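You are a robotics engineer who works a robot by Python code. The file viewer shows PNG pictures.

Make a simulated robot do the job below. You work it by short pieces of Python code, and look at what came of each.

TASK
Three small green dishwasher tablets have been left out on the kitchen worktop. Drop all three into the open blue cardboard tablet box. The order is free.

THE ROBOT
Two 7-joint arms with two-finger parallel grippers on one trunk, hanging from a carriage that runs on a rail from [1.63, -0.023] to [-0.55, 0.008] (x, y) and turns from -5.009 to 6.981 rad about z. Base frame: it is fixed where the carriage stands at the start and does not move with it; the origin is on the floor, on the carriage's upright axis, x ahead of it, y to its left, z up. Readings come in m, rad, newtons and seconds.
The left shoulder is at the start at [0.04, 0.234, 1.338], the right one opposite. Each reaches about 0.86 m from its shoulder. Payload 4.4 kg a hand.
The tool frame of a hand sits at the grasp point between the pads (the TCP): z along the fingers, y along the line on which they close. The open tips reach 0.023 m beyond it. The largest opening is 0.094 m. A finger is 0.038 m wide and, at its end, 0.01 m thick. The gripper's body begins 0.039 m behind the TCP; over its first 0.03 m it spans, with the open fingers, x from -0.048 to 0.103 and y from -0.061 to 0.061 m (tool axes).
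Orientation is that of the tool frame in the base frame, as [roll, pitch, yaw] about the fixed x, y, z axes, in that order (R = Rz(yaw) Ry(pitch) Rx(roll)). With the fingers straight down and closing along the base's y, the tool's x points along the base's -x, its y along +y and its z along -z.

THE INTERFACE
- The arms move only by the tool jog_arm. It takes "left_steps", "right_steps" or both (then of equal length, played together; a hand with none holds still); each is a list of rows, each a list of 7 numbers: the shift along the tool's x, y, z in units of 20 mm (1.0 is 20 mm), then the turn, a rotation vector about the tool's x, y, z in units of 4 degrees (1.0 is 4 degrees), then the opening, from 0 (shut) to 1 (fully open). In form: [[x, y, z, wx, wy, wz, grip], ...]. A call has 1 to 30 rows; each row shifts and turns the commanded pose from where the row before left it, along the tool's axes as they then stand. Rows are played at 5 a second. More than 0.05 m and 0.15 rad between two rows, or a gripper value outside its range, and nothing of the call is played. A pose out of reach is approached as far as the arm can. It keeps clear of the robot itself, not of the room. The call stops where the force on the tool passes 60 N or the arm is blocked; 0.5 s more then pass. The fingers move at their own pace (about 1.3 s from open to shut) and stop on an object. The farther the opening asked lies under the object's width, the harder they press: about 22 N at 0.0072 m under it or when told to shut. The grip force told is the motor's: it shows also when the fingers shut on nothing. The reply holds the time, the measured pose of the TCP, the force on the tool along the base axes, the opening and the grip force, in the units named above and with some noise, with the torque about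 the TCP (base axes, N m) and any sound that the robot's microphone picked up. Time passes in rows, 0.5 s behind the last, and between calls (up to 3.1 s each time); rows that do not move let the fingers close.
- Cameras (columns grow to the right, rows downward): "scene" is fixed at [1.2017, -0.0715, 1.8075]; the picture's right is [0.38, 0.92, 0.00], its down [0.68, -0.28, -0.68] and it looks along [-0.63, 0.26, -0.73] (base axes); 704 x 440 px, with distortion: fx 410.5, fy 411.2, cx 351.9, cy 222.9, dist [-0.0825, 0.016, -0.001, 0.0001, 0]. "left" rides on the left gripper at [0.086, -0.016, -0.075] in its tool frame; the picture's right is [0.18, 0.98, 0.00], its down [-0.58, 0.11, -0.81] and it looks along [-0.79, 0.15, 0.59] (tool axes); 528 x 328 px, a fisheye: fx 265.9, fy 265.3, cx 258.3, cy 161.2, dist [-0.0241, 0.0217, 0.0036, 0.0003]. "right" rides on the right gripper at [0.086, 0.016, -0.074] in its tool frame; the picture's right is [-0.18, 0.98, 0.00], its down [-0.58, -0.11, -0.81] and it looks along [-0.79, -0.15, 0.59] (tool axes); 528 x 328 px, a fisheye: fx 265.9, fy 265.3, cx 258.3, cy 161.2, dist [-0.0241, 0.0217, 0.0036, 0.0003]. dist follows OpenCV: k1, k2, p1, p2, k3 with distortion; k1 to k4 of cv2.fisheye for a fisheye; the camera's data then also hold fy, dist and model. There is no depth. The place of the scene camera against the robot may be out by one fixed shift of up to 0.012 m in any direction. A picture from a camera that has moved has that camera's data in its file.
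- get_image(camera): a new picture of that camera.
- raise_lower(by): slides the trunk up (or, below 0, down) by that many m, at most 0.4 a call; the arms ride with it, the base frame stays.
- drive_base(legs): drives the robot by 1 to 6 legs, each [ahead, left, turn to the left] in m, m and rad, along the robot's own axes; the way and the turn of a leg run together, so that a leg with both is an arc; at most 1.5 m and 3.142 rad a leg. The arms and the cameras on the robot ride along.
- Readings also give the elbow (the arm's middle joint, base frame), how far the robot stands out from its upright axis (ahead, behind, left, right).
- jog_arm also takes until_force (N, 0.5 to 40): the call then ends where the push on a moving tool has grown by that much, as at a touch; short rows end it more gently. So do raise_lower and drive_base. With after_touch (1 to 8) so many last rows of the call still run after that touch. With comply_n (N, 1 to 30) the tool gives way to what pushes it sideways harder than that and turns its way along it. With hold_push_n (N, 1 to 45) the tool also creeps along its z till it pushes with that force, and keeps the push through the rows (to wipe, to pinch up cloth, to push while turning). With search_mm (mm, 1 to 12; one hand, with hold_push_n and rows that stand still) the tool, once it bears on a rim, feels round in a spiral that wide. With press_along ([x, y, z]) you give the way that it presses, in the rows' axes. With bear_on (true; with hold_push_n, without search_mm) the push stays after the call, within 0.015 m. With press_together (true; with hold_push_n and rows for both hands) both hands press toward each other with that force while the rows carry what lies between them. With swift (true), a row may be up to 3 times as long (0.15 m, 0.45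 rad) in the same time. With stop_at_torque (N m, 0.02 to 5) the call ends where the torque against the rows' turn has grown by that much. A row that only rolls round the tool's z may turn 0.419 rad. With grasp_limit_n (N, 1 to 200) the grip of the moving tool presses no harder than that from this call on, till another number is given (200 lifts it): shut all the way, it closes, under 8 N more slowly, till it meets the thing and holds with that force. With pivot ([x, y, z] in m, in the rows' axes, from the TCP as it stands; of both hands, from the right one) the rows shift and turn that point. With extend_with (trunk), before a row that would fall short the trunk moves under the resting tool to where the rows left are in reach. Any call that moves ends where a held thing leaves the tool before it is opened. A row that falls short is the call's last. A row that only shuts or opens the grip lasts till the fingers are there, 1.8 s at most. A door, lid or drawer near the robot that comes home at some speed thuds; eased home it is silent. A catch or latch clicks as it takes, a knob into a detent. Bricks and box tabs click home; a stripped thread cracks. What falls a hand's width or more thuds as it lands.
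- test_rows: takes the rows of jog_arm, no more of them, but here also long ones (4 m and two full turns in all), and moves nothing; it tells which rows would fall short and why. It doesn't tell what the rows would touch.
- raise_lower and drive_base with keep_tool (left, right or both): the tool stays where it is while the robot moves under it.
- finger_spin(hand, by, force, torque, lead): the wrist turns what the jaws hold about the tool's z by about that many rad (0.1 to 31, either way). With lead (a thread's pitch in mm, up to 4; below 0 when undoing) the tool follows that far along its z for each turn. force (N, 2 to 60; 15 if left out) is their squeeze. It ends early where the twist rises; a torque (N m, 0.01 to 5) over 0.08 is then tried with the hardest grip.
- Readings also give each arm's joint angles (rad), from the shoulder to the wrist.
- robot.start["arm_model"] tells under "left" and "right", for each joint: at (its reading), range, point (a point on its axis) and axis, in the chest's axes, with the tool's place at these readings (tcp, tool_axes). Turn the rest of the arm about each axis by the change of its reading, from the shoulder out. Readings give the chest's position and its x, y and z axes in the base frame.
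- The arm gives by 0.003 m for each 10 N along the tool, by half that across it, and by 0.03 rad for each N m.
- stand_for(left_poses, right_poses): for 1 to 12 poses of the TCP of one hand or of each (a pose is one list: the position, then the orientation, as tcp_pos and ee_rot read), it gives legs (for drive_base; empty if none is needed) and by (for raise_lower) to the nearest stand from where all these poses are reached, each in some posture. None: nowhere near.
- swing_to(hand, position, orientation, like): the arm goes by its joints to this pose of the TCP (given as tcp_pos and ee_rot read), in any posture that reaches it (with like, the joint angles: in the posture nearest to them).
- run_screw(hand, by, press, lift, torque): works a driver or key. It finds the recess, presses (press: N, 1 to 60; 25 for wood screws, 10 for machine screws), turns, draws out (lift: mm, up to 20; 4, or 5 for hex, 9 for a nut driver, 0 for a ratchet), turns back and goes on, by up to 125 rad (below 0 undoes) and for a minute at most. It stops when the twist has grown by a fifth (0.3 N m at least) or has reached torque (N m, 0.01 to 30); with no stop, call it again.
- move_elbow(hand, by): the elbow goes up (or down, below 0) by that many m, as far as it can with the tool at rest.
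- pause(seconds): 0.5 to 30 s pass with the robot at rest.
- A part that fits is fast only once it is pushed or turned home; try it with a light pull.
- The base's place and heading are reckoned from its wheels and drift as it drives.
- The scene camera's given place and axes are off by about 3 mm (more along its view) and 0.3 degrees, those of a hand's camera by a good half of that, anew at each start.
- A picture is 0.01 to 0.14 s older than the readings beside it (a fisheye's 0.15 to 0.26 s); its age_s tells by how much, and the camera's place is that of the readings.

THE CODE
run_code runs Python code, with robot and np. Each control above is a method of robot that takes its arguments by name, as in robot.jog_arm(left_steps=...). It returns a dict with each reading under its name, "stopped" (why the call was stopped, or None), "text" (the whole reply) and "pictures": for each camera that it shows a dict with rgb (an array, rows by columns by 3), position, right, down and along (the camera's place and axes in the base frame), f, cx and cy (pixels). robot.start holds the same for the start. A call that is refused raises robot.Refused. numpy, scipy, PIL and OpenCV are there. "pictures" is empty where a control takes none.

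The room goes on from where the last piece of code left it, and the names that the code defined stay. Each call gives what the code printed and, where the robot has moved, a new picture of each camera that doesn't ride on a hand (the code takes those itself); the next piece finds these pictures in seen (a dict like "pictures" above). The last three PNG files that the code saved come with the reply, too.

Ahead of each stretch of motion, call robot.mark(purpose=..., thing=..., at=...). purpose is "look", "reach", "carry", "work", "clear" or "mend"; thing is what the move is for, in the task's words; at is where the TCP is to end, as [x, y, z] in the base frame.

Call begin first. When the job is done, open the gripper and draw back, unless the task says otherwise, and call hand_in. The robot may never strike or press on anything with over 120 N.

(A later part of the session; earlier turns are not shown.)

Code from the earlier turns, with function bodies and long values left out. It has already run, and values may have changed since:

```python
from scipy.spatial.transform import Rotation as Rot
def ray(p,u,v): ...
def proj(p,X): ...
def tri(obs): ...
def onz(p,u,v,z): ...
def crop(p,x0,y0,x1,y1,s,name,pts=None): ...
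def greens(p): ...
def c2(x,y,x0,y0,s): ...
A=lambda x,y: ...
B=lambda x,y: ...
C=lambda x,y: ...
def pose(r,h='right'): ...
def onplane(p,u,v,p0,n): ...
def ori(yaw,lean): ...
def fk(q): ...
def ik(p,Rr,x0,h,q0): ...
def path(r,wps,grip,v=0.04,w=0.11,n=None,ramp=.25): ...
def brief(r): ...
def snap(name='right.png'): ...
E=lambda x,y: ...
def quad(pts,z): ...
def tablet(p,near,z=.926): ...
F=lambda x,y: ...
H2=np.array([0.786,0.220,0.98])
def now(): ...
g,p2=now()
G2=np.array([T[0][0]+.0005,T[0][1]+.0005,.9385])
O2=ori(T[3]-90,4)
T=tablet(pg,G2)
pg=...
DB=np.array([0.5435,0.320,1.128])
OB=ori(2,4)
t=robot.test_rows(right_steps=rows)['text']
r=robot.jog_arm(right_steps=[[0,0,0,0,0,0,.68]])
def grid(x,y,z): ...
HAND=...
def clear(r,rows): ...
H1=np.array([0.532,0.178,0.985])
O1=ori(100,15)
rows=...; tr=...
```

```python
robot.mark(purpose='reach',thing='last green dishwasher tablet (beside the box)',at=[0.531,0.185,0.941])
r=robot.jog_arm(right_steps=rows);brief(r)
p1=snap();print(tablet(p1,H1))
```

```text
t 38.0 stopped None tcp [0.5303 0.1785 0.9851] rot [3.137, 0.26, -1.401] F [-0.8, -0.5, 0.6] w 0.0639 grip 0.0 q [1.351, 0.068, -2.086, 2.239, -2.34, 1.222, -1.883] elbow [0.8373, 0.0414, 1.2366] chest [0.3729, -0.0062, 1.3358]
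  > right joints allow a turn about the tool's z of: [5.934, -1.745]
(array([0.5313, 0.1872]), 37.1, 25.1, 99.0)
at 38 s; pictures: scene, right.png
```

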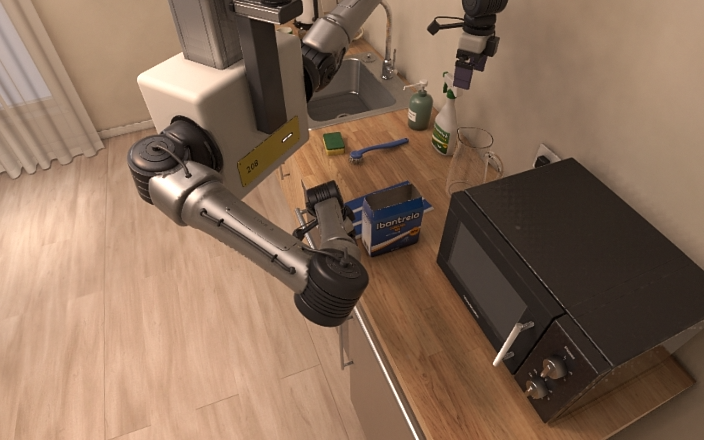

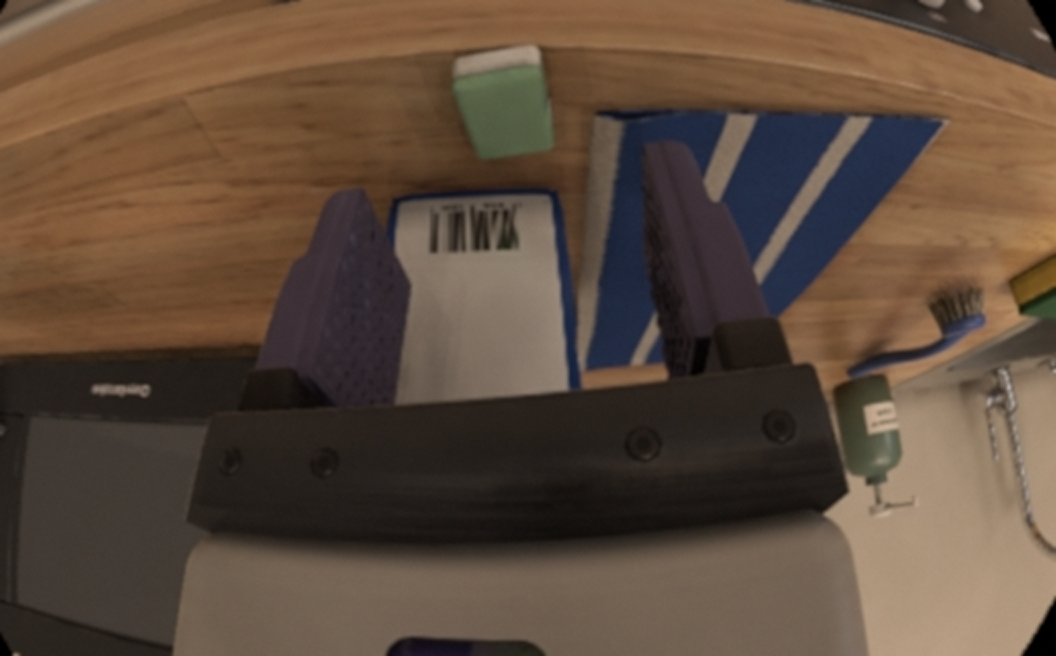

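```python
F=lambda x,y:(p1,x/2-.25,y/2-.25)
print('cloth corner',onz(*F(597,116),.914),'box base',onz(*F(392,197),.911),onz(*F(556,192),.911))
O1=ori(99,15);G1=np.array([0.5318,0.1845,0.9415])
print('cloth in tool axes',O1.inv().apply(onz(*F(597,116),.914)-G1))
rows,tr=path(r,[(G1,O1)],(.68,.52,0,.5),n=5)
print(clear(r,rows))
robot.mark(purpose='reach',thing='last green dishwasher tablet (beside the box)',at=G1.tolist())
r=robot.jog_arm(right_steps=rows);brief(r)
pg=snap('a.png');T=tablet(pg,G1);print(T)
if np.linalg.norm(T[0]-pose(r)[0][:2])<.006 and np.linalg.norm(r['right_contact_force'])<4 and abs(pose(r)[0][2]-G1[2])<.003:
    r=robot.jog_arm(right_steps=[[0,0,0,0,0,0,0]],grasp_limit_n=12);brief(r)
    pg=snap()
```

```text
cloth corner [0.5018 0.201  0.914 ] box base [0.5777 0.2447 0.911 ] [0.5125 0.2481 0.911 ]
cloth in tool axes [-0.0131  0.0271  0.032 ]
[0.0185 0.0172 0.0158 0.0145 0.0139]
t 39.4 stopped None tcp [0.5315 0.1842 0.9427] rot [3.141, 0.266, -1.41] F [-1.5, -0.1, 0.7] w 0.0487 grip 0.1 q [1.279, 0.061, -2.143, 2.14, -2.419, 1.173, -1.899] elbow [0.8265, 0.0395, 1.2135] chest [0.3729, -0.0062, 1.3358]
  > right joints allow a turn about the tool's z of: [5.76, -1.745]
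(array([0.5298, 0.186 ]), 39.0, 24.7, 98.2)
t 41.0 stopped None tcp [0.5318 0.1845 0.9426] rot [-3.141, 0.261, -1.419] F [0.0, 0.7, 0.5] w 0.0257 grip 10.2 q [1.278, 0.061, -2.143, 2.138, -2.421, 1.176, -1.892] elbow [0.8294, 0.0393, 1.2071] chest [0.3729, -0.0061, 1.3358]
  > right joints allow a turn about the tool's z of: [5.76, -1.745]
at 41 s; pictures: scene, a.png, right.png
```

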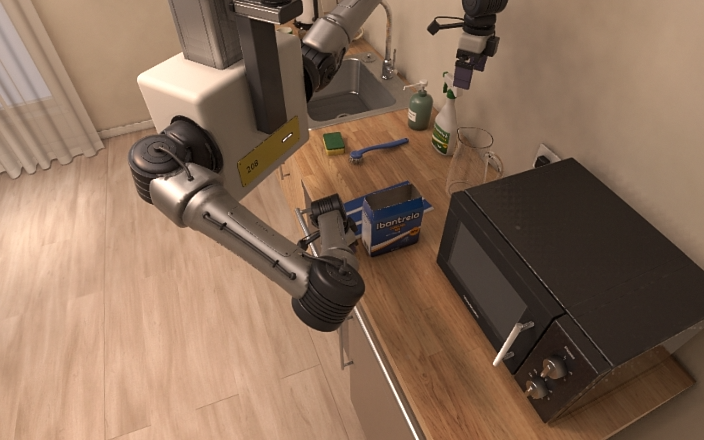

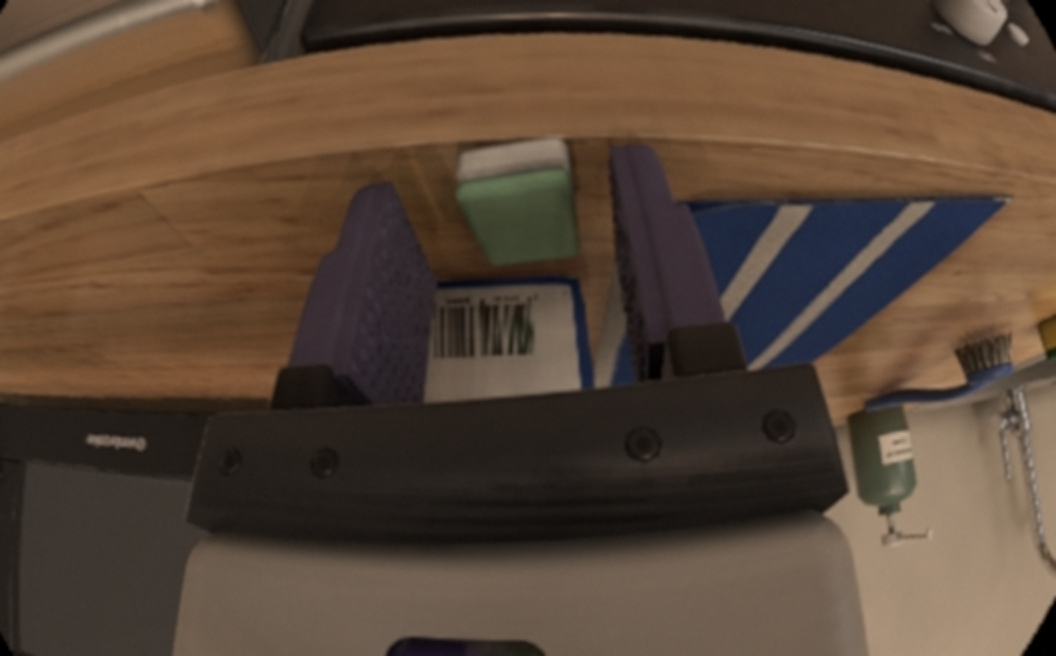

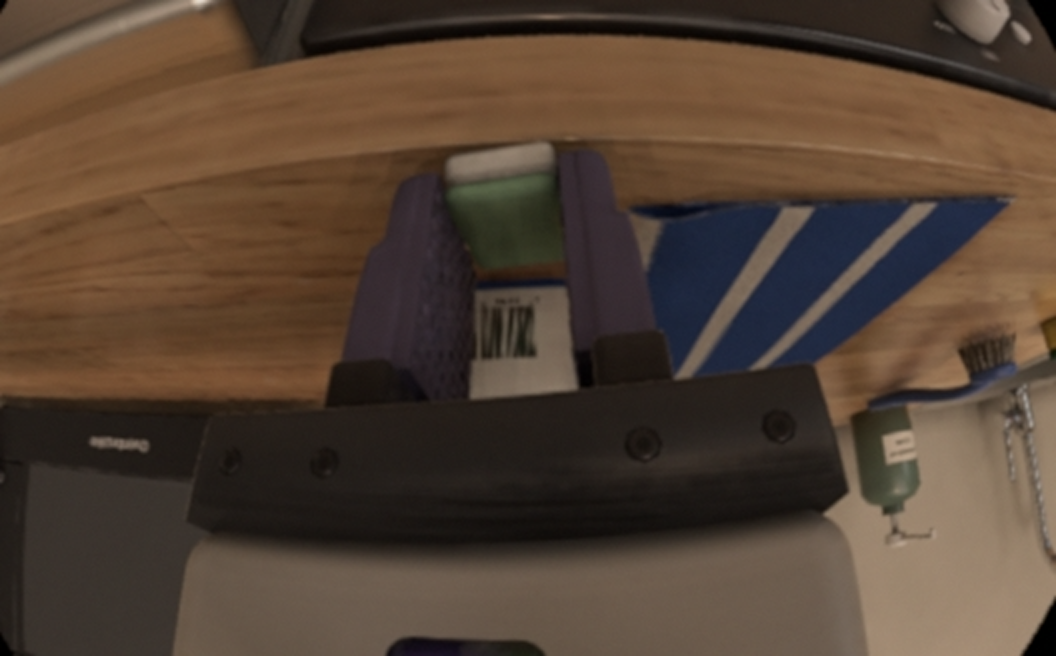

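```python
DB=np.array([0.545,0.305,1.131]);OB=ori(90,2)
rows,tr=path(r,[([0.533,0.176,1.0],ori(99,15)),([0.536,0.182,1.105],ori(96,12)),([0.541,0.24,1.15],ori(93,7)),(DB,OB)],0,v=.036)
cl=clear(r,rows);print(np.c_[tr,cl])
t=robot.test_rows(right_steps=rows)['text'];print(len(rows),t)
assert 'every row is in reach' in t and cl.min()>.011
robot.mark(purpose='carry',thing='last green dishwasher tablet to the blue tablet box',at=DB.tolist())
r=robot.jog_arm(right_steps=rows);brief(r)
pb=snap()
```

```text
[[0.5319 0.1832 0.9485 0.0153]
 [0.5323 0.1791 0.9687 0.0193]
 [0.533  0.176  0.9992 0.0224]
 [0.5337 0.1765 1.0318 0.0219]
 [0.5345 0.178  1.0643 0.0313]
 [0.5356 0.1809 1.0968 0.0318]
 [0.5375 0.1942 1.1255 0.0264]
 [0.5396 0.2203 1.1446 0.0339]
 [0.5418 0.2519 1.1496 0.0351]
 [0.5437 0.2818 1.1431 0.0289]
 [0.5447 0.3001 1.1342 0.0204]
 [0.545  0.305  1.131  0.0173]]
12 every row is in reach
t 43.8 stopped None tcp [0.5469 0.3056 1.1291] rot [3.138, 0.038, -1.562] F [-0.1, 0.1, -0.7] w 0.0257 grip 10.8 q [1.607, -0.098, -1.726, 1.854, -1.611, 1.386, -2.138] elbow [0.8027, 0.1001, 1.3474] chest [0.3729, -0.0061, 1.3358]
  > right joints allow a turn about the tool's z of: [5.061, -0.873]
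at 44 s; pictures: scene, right.png
```

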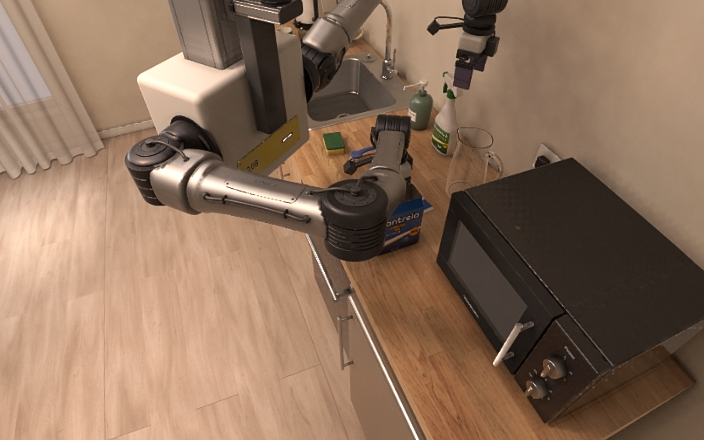

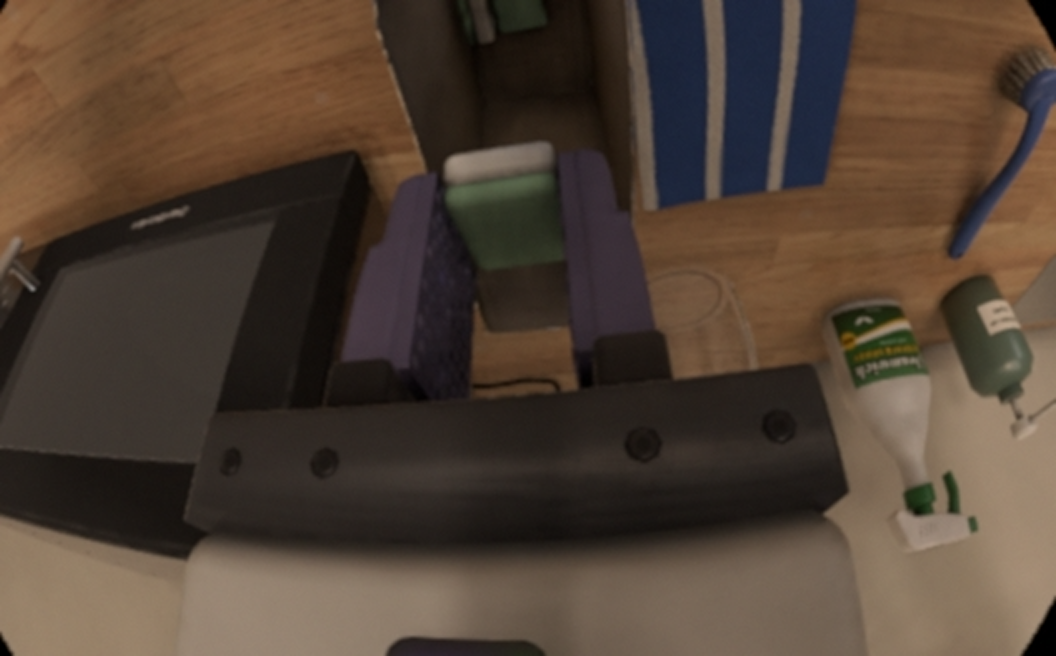

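```python
F=lambda x,y:(pb,x/2-.25,y/2-.25)
a=onz(*F(405,110),1.089);b=onz(*F(631,110),1.089);print(a,b)
x=pose(r)[0][0]
assert a[0]-x>.021 and x-b[0]>.021
robot.mark(purpose='clear',thing='last green dishwasher tablet, dropped into the blue tablet box',at=pose(r)[0].tolist())
r=robot.jog_arm(right_steps=[[0,0,0,0,0,0,.6]]);brief(r)
pb=snap();crop(pb,180,0,340,100,6,'a.png')
```

```text
[0.5717 0.2803 1.089 ] [0.5173 0.2902 1.089 ]
t 44.8 stopped None tcp [0.5465 0.3051 1.1291] rot [3.141, 0.04, -1.57] F [0.1, -0.2, -1.1] w 0.0564 grip 0.2 q [1.607, -0.098, -1.726, 1.857, -1.611, 1.386, -2.128] elbow [0.8027, 0.1001, 1.3474] chest [0.3729, -0.0061, 1.3358]
  > right joints allow a turn about the tool's z of: [5.061, -0.873]
  > heard: thud
at 45 s; pictures: scene, right.png, a.png
```

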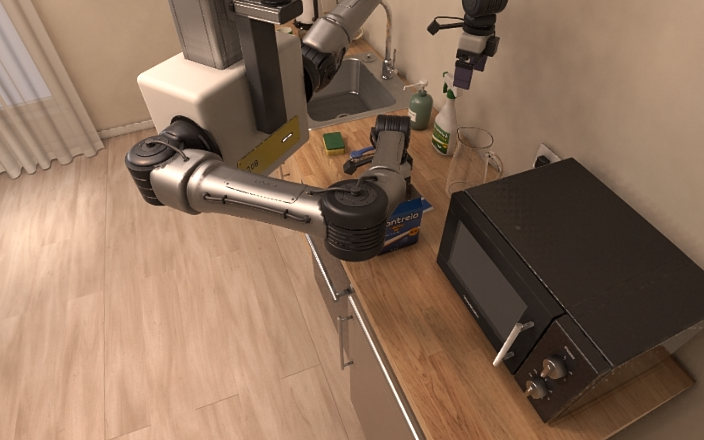

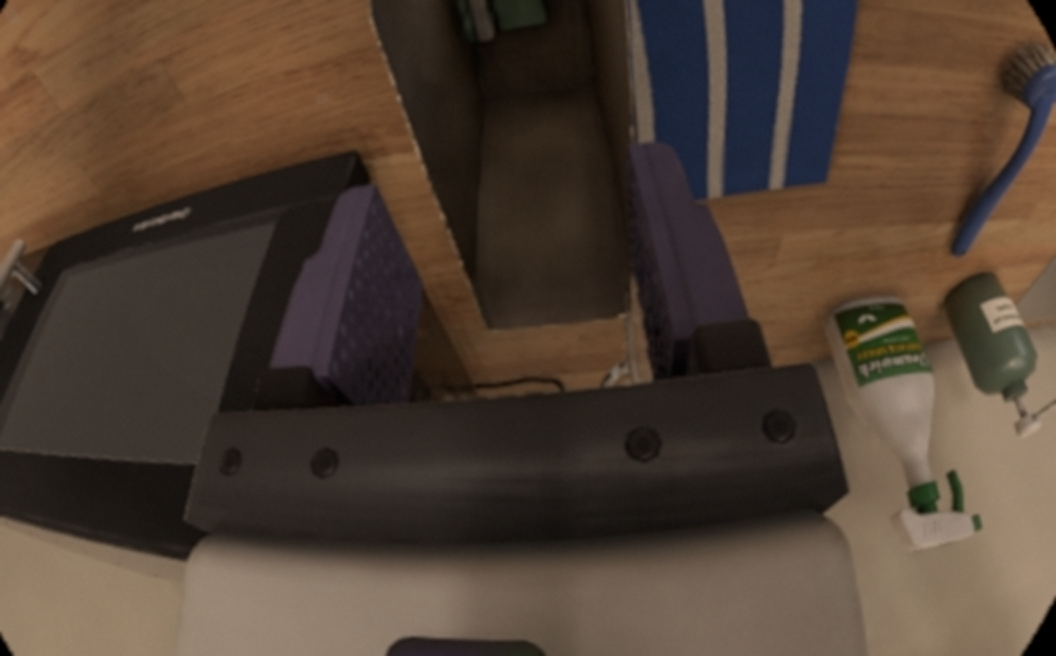

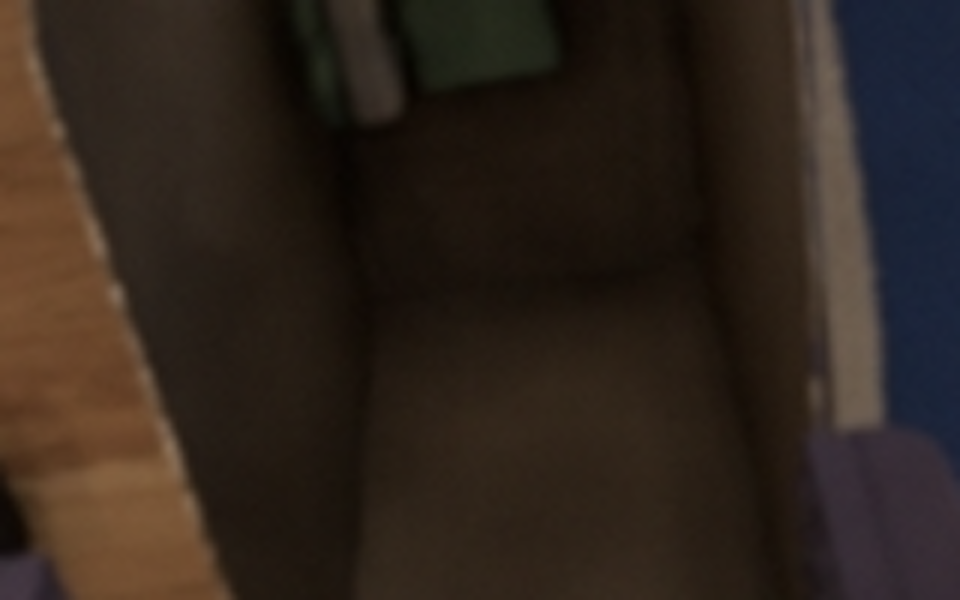

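```python
UP=np.array([0.546,0.29,1.225])
rows,tr=path(r,[(UP,ori(90,-15))],(.6,1,0,.8),n=6)
t=robot.test_rows(right_steps=rows)['text'];print(t,clear(r,rows))
assert 'every row is in reach' in t
robot.mark(purpose='clear',thing='blue tablet box',at=UP.tolist())
r=robot.jog_arm(right_steps=rows);brief(r)
pb=snap()
pe=dict(pb);pe['rgb']=(255*(pb['rgb']/255.)**.6).astype(np.uint8);crop(pe,190,0,330,130,6,'a.png')
s=robot.get_image(camera='scene')['pictures']['scene'];crop(s,0,0,704,440,2,'scene.png')
```

```text
every row is in reach [0.0241 0.043  0.062  0.0812 0.0998 0.1076]
t 46.4 stopped None tcp [0.547  0.2879 1.2268] rot [-3.141, -0.263, -1.568] F [-0.1, 0.2, -0.4] w 0.094 grip 0.0 q [1.73, -0.141, -1.569, 1.728, -1.21, 1.684, -2.213] elbow [0.7865, 0.1101, 1.3958] chest [0.373, -0.0062, 1.3358]
  > right joints allow a turn about the tool's z of: [4.189, -0.873]
at 46 s; pictures: scene, right.png, a.png, scene.png
```

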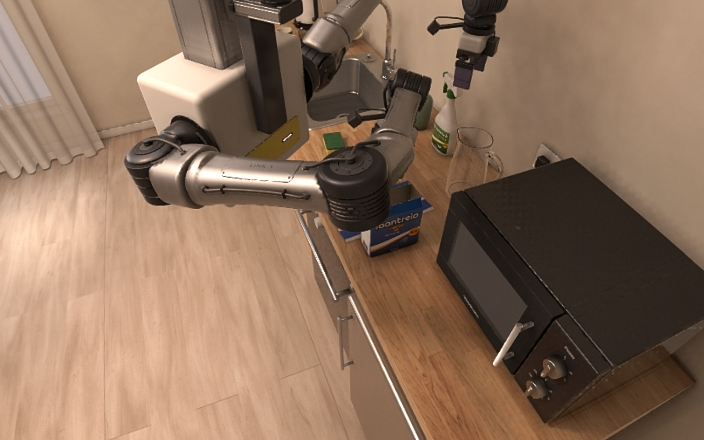

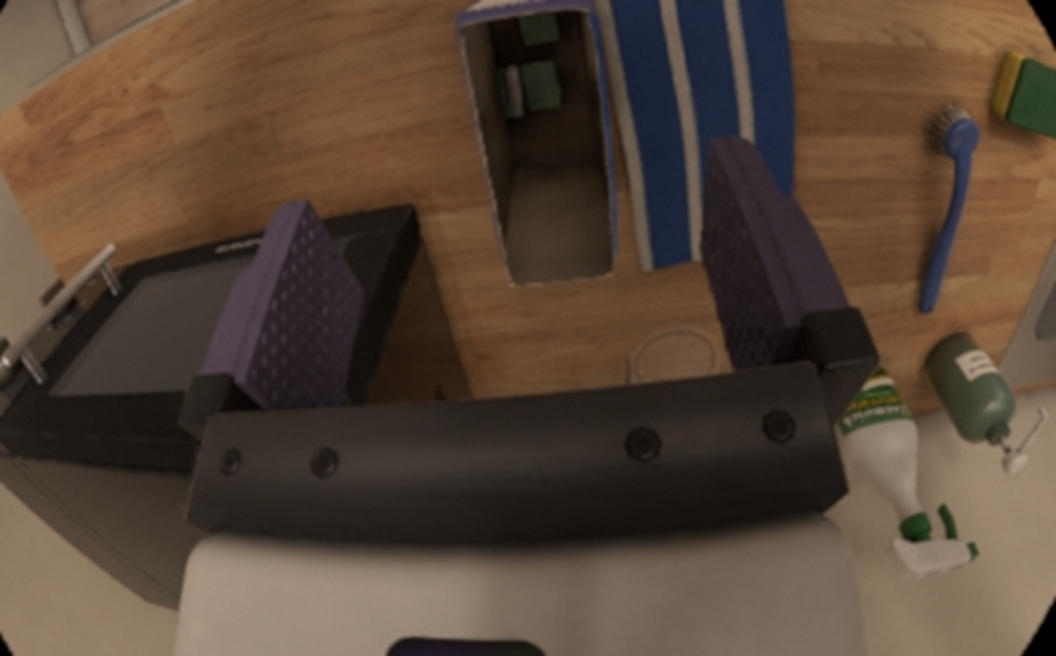

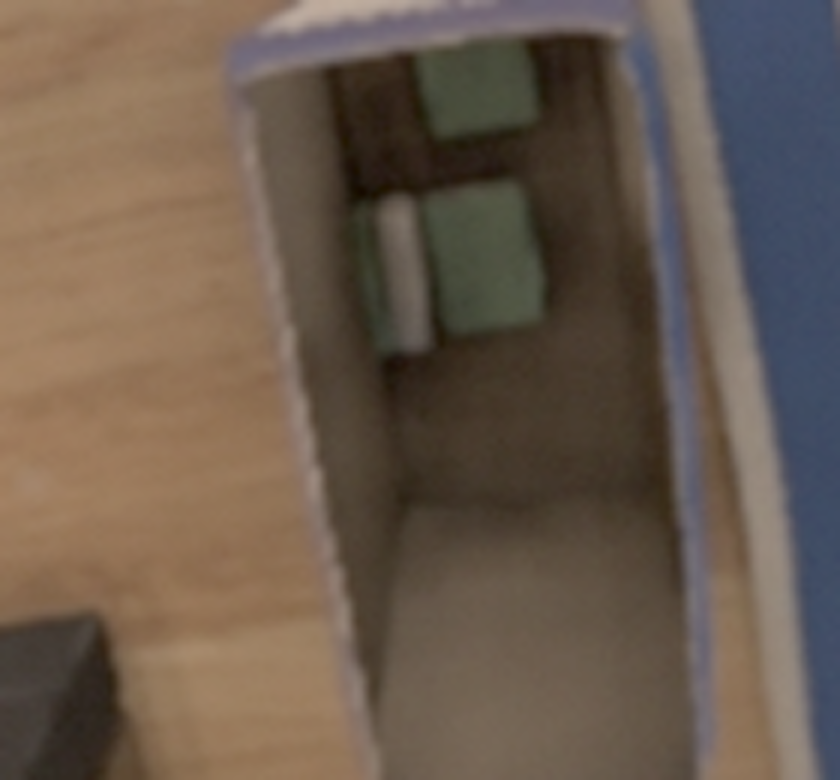

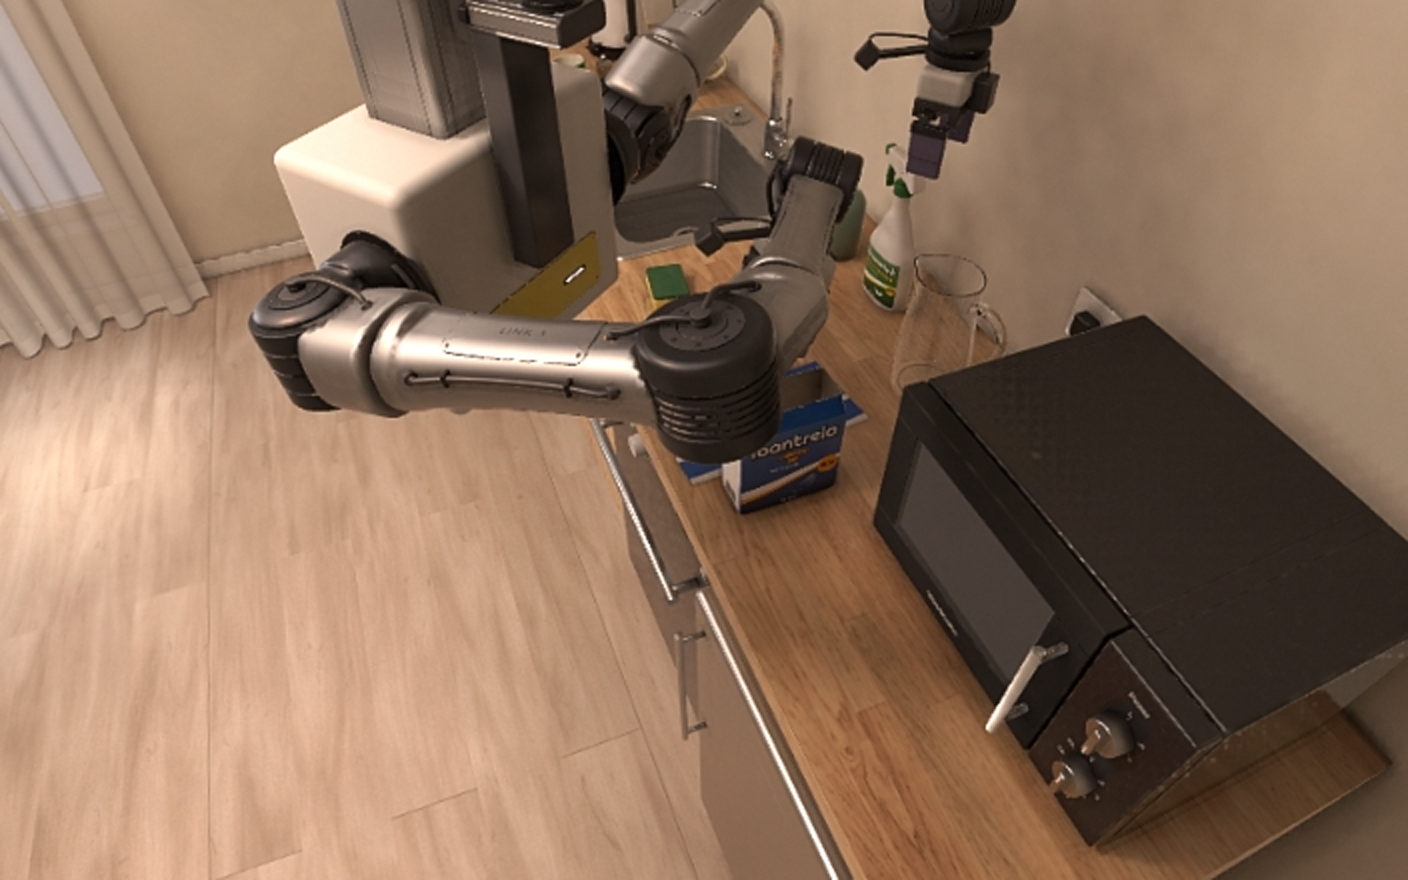

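Request:
hand_in()

```text
Handed in.
```

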